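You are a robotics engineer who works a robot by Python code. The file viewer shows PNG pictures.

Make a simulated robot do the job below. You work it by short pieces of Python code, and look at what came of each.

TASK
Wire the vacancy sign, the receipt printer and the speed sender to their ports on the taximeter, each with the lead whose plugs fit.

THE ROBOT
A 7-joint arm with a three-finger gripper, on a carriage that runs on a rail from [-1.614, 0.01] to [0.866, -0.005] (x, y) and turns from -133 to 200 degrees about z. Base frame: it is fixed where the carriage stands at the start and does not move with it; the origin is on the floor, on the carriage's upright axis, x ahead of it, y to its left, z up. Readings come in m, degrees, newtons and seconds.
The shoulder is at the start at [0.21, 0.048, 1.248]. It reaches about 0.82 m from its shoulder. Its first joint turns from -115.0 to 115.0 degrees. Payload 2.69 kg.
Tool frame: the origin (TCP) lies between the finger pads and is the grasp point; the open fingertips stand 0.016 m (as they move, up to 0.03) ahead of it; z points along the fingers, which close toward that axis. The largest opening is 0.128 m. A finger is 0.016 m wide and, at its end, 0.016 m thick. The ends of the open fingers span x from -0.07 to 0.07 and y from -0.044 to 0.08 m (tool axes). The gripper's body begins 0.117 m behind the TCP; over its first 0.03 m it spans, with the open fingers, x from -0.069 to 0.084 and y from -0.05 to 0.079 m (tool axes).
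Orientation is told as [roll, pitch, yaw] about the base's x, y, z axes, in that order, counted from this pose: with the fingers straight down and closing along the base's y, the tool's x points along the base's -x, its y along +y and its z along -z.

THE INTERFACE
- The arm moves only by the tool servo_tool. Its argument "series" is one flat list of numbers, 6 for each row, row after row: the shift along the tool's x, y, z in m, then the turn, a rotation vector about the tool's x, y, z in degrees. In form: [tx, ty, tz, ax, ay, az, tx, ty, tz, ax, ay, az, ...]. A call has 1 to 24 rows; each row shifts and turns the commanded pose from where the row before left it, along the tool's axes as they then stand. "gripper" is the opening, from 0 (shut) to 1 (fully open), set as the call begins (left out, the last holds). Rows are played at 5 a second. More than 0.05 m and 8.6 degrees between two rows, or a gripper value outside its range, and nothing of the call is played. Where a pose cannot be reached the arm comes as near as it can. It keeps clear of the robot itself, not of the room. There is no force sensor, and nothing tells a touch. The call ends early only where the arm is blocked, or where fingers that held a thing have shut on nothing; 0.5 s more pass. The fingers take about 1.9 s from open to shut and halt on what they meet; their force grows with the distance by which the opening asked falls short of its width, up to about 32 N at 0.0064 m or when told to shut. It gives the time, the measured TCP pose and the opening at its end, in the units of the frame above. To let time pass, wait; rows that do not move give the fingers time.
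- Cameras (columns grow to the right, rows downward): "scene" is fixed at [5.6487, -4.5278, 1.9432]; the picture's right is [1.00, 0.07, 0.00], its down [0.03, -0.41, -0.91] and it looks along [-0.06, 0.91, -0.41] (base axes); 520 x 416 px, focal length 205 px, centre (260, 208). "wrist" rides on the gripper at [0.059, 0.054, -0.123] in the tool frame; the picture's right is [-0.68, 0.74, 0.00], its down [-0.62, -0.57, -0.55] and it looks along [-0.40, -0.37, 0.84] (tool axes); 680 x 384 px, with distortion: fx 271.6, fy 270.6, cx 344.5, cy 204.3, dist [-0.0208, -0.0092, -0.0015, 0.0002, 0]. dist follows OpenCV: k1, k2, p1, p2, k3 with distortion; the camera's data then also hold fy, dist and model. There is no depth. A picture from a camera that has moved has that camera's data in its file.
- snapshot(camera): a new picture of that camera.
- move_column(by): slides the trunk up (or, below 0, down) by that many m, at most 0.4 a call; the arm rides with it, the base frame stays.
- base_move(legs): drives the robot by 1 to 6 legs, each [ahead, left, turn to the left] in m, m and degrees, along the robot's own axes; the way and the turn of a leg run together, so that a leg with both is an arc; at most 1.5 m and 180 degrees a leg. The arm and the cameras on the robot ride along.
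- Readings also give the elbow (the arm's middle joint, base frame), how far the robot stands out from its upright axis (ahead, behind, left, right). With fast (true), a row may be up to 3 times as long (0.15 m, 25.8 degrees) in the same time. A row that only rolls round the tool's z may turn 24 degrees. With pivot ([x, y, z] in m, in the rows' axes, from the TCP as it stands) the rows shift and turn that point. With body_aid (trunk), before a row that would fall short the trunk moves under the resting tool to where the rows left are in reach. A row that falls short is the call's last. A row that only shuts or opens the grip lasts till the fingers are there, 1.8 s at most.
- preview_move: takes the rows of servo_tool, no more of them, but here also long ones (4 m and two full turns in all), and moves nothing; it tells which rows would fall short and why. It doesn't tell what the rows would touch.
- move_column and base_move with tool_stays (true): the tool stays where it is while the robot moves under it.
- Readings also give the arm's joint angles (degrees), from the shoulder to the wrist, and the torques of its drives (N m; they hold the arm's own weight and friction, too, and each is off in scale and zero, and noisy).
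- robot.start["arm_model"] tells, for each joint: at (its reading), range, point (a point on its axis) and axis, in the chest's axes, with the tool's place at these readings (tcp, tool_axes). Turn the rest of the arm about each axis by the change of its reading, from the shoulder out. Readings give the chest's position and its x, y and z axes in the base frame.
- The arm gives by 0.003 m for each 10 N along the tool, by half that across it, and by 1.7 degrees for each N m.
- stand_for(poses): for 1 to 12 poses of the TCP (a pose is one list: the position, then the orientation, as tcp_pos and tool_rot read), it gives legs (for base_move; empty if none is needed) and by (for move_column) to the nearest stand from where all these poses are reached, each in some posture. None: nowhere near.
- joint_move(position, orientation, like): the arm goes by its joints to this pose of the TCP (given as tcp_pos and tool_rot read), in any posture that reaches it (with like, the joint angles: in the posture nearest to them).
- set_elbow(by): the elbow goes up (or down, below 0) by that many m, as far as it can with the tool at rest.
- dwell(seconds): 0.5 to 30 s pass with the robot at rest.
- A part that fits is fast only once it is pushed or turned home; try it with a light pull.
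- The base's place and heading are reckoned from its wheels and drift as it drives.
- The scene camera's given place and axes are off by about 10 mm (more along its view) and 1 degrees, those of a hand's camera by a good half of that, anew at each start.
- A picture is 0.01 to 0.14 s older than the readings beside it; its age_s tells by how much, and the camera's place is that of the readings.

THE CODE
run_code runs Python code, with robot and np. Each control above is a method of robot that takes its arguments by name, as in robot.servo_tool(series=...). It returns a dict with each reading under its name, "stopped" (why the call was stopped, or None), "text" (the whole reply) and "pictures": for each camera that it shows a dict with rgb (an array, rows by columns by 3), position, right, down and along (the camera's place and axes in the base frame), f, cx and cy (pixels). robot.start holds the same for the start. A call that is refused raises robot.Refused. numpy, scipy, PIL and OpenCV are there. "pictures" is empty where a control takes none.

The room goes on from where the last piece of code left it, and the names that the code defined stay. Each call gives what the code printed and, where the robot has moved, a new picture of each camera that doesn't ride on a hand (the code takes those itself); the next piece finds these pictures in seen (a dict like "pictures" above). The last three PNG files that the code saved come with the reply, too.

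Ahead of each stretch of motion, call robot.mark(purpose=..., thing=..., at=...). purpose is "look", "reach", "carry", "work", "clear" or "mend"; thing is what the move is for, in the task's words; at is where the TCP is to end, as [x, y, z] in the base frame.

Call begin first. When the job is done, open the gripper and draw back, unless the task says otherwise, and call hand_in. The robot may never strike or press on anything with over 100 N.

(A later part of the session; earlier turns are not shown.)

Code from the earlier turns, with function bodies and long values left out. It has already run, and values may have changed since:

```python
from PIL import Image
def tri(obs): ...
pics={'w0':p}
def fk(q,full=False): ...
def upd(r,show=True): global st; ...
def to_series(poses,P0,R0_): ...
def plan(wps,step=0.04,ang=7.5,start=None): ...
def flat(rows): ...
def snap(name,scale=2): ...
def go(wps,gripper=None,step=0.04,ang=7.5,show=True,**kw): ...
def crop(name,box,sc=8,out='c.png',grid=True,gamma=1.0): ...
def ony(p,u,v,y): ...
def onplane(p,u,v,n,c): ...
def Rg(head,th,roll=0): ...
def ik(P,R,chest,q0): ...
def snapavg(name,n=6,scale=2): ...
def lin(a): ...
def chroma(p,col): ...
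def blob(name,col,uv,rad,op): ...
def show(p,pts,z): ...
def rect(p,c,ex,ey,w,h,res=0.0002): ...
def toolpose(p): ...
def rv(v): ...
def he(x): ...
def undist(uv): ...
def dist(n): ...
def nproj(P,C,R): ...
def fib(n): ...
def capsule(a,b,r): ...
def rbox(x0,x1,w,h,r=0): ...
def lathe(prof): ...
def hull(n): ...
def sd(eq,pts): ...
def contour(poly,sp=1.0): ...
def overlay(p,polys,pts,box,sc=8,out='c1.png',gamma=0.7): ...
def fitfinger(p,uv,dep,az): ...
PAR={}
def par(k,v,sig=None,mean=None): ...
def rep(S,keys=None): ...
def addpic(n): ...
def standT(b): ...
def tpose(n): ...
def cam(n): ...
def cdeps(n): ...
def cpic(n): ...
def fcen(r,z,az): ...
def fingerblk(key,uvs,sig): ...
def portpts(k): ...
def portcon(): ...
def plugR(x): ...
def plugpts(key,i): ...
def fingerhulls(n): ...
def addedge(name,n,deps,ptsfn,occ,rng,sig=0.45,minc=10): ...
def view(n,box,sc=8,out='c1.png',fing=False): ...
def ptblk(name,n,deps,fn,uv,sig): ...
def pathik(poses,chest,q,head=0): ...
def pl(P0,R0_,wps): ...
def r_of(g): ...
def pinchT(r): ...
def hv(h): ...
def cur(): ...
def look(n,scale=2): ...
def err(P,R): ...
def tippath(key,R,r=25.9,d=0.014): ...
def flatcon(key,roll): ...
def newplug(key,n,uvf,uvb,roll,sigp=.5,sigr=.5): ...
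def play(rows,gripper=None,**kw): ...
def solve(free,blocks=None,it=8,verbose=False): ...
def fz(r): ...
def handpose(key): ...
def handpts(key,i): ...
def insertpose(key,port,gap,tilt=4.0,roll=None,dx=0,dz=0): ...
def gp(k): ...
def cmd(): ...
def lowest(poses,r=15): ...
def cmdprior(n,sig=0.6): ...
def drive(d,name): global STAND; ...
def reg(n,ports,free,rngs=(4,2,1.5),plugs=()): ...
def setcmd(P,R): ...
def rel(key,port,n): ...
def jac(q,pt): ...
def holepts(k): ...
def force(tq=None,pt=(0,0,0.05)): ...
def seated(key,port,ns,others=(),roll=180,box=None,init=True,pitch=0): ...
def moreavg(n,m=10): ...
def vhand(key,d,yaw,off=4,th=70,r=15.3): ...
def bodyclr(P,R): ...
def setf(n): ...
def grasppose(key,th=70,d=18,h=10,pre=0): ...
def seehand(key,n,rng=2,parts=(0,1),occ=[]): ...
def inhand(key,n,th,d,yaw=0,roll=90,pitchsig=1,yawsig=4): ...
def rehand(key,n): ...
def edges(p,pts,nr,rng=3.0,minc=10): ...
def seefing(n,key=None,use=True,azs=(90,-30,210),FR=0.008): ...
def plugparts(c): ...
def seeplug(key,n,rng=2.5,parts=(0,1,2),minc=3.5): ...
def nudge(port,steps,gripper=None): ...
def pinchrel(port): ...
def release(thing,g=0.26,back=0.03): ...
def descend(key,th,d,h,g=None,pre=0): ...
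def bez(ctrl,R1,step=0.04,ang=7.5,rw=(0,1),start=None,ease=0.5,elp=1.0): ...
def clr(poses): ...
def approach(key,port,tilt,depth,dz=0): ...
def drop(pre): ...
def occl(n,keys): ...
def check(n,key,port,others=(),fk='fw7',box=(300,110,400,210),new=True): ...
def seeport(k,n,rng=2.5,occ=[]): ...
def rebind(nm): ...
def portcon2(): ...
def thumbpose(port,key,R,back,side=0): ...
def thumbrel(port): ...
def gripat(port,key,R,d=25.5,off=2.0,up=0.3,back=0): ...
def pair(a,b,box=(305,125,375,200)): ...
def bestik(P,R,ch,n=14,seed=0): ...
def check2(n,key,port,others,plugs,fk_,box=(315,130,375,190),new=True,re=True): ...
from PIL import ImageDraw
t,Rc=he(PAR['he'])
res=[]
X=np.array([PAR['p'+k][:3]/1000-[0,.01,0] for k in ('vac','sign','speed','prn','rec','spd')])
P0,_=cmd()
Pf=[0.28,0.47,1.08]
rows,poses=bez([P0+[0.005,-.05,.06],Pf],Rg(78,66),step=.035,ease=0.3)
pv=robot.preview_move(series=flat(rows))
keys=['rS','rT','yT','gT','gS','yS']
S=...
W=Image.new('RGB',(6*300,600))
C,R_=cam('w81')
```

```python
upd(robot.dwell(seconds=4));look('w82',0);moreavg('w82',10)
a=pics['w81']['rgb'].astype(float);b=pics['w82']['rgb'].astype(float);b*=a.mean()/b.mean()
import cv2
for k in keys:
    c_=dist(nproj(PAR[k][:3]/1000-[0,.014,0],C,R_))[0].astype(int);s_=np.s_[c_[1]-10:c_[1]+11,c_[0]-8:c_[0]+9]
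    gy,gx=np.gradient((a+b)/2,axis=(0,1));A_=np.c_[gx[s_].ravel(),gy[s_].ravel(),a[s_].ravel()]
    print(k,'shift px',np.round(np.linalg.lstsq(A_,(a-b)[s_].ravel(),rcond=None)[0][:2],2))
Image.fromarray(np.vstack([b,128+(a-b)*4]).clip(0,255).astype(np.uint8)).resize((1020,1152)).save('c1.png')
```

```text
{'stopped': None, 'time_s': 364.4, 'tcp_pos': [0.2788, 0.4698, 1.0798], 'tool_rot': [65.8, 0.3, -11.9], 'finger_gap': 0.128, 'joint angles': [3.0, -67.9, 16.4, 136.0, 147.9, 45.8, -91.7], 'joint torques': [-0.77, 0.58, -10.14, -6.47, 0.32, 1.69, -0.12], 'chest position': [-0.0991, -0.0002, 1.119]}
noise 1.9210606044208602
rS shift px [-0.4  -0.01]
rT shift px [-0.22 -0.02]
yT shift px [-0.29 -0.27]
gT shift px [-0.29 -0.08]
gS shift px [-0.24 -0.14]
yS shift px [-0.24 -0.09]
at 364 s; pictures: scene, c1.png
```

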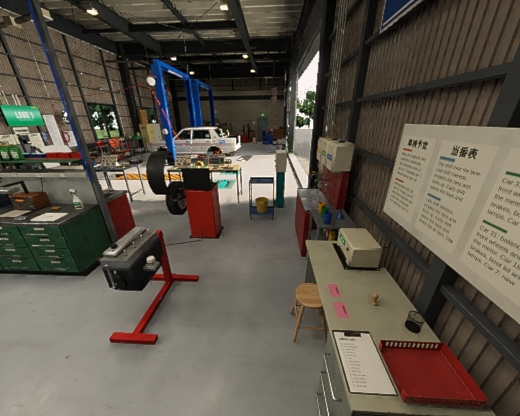

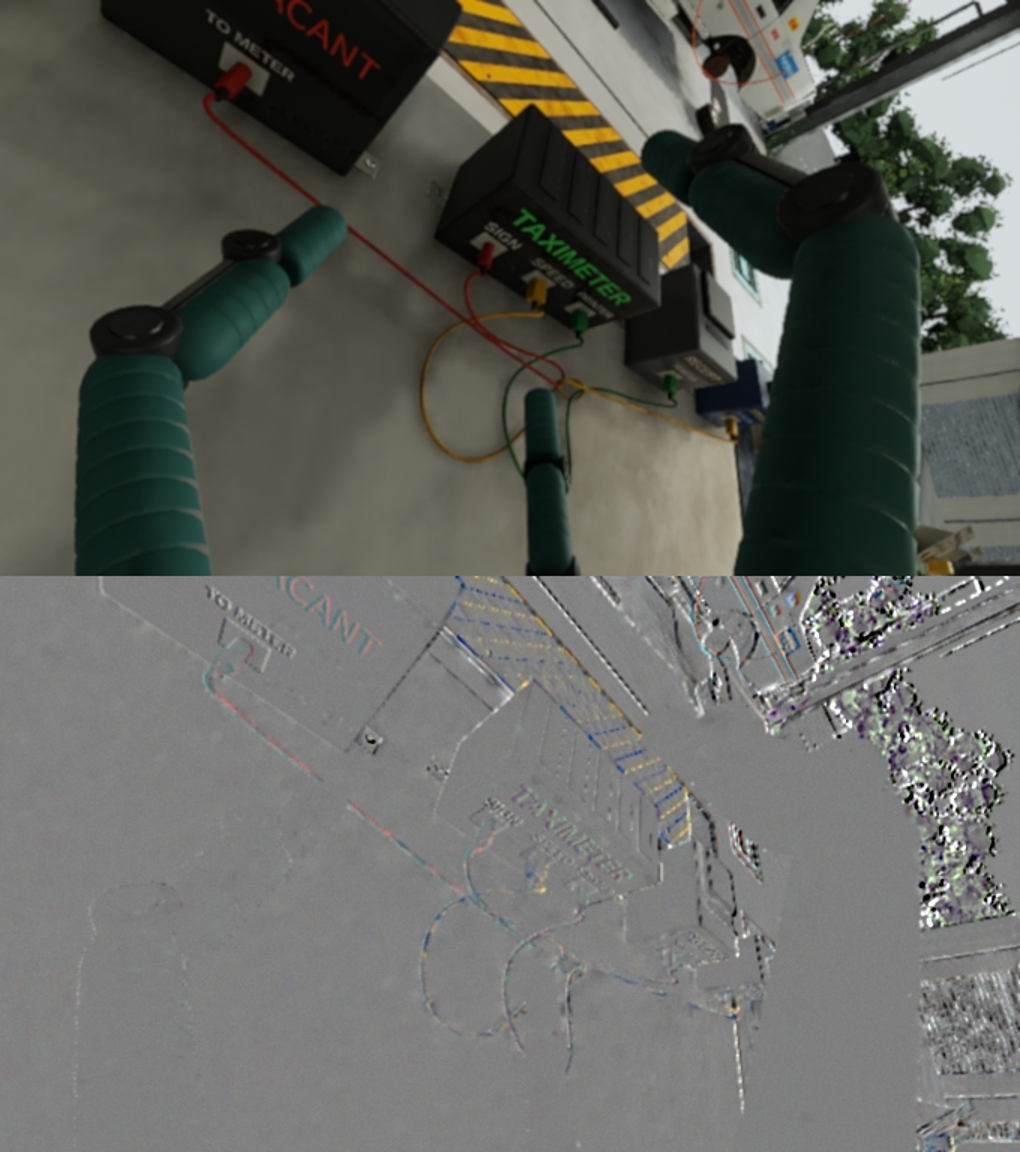

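Request:
hand_in()

```text
Handed in.
```

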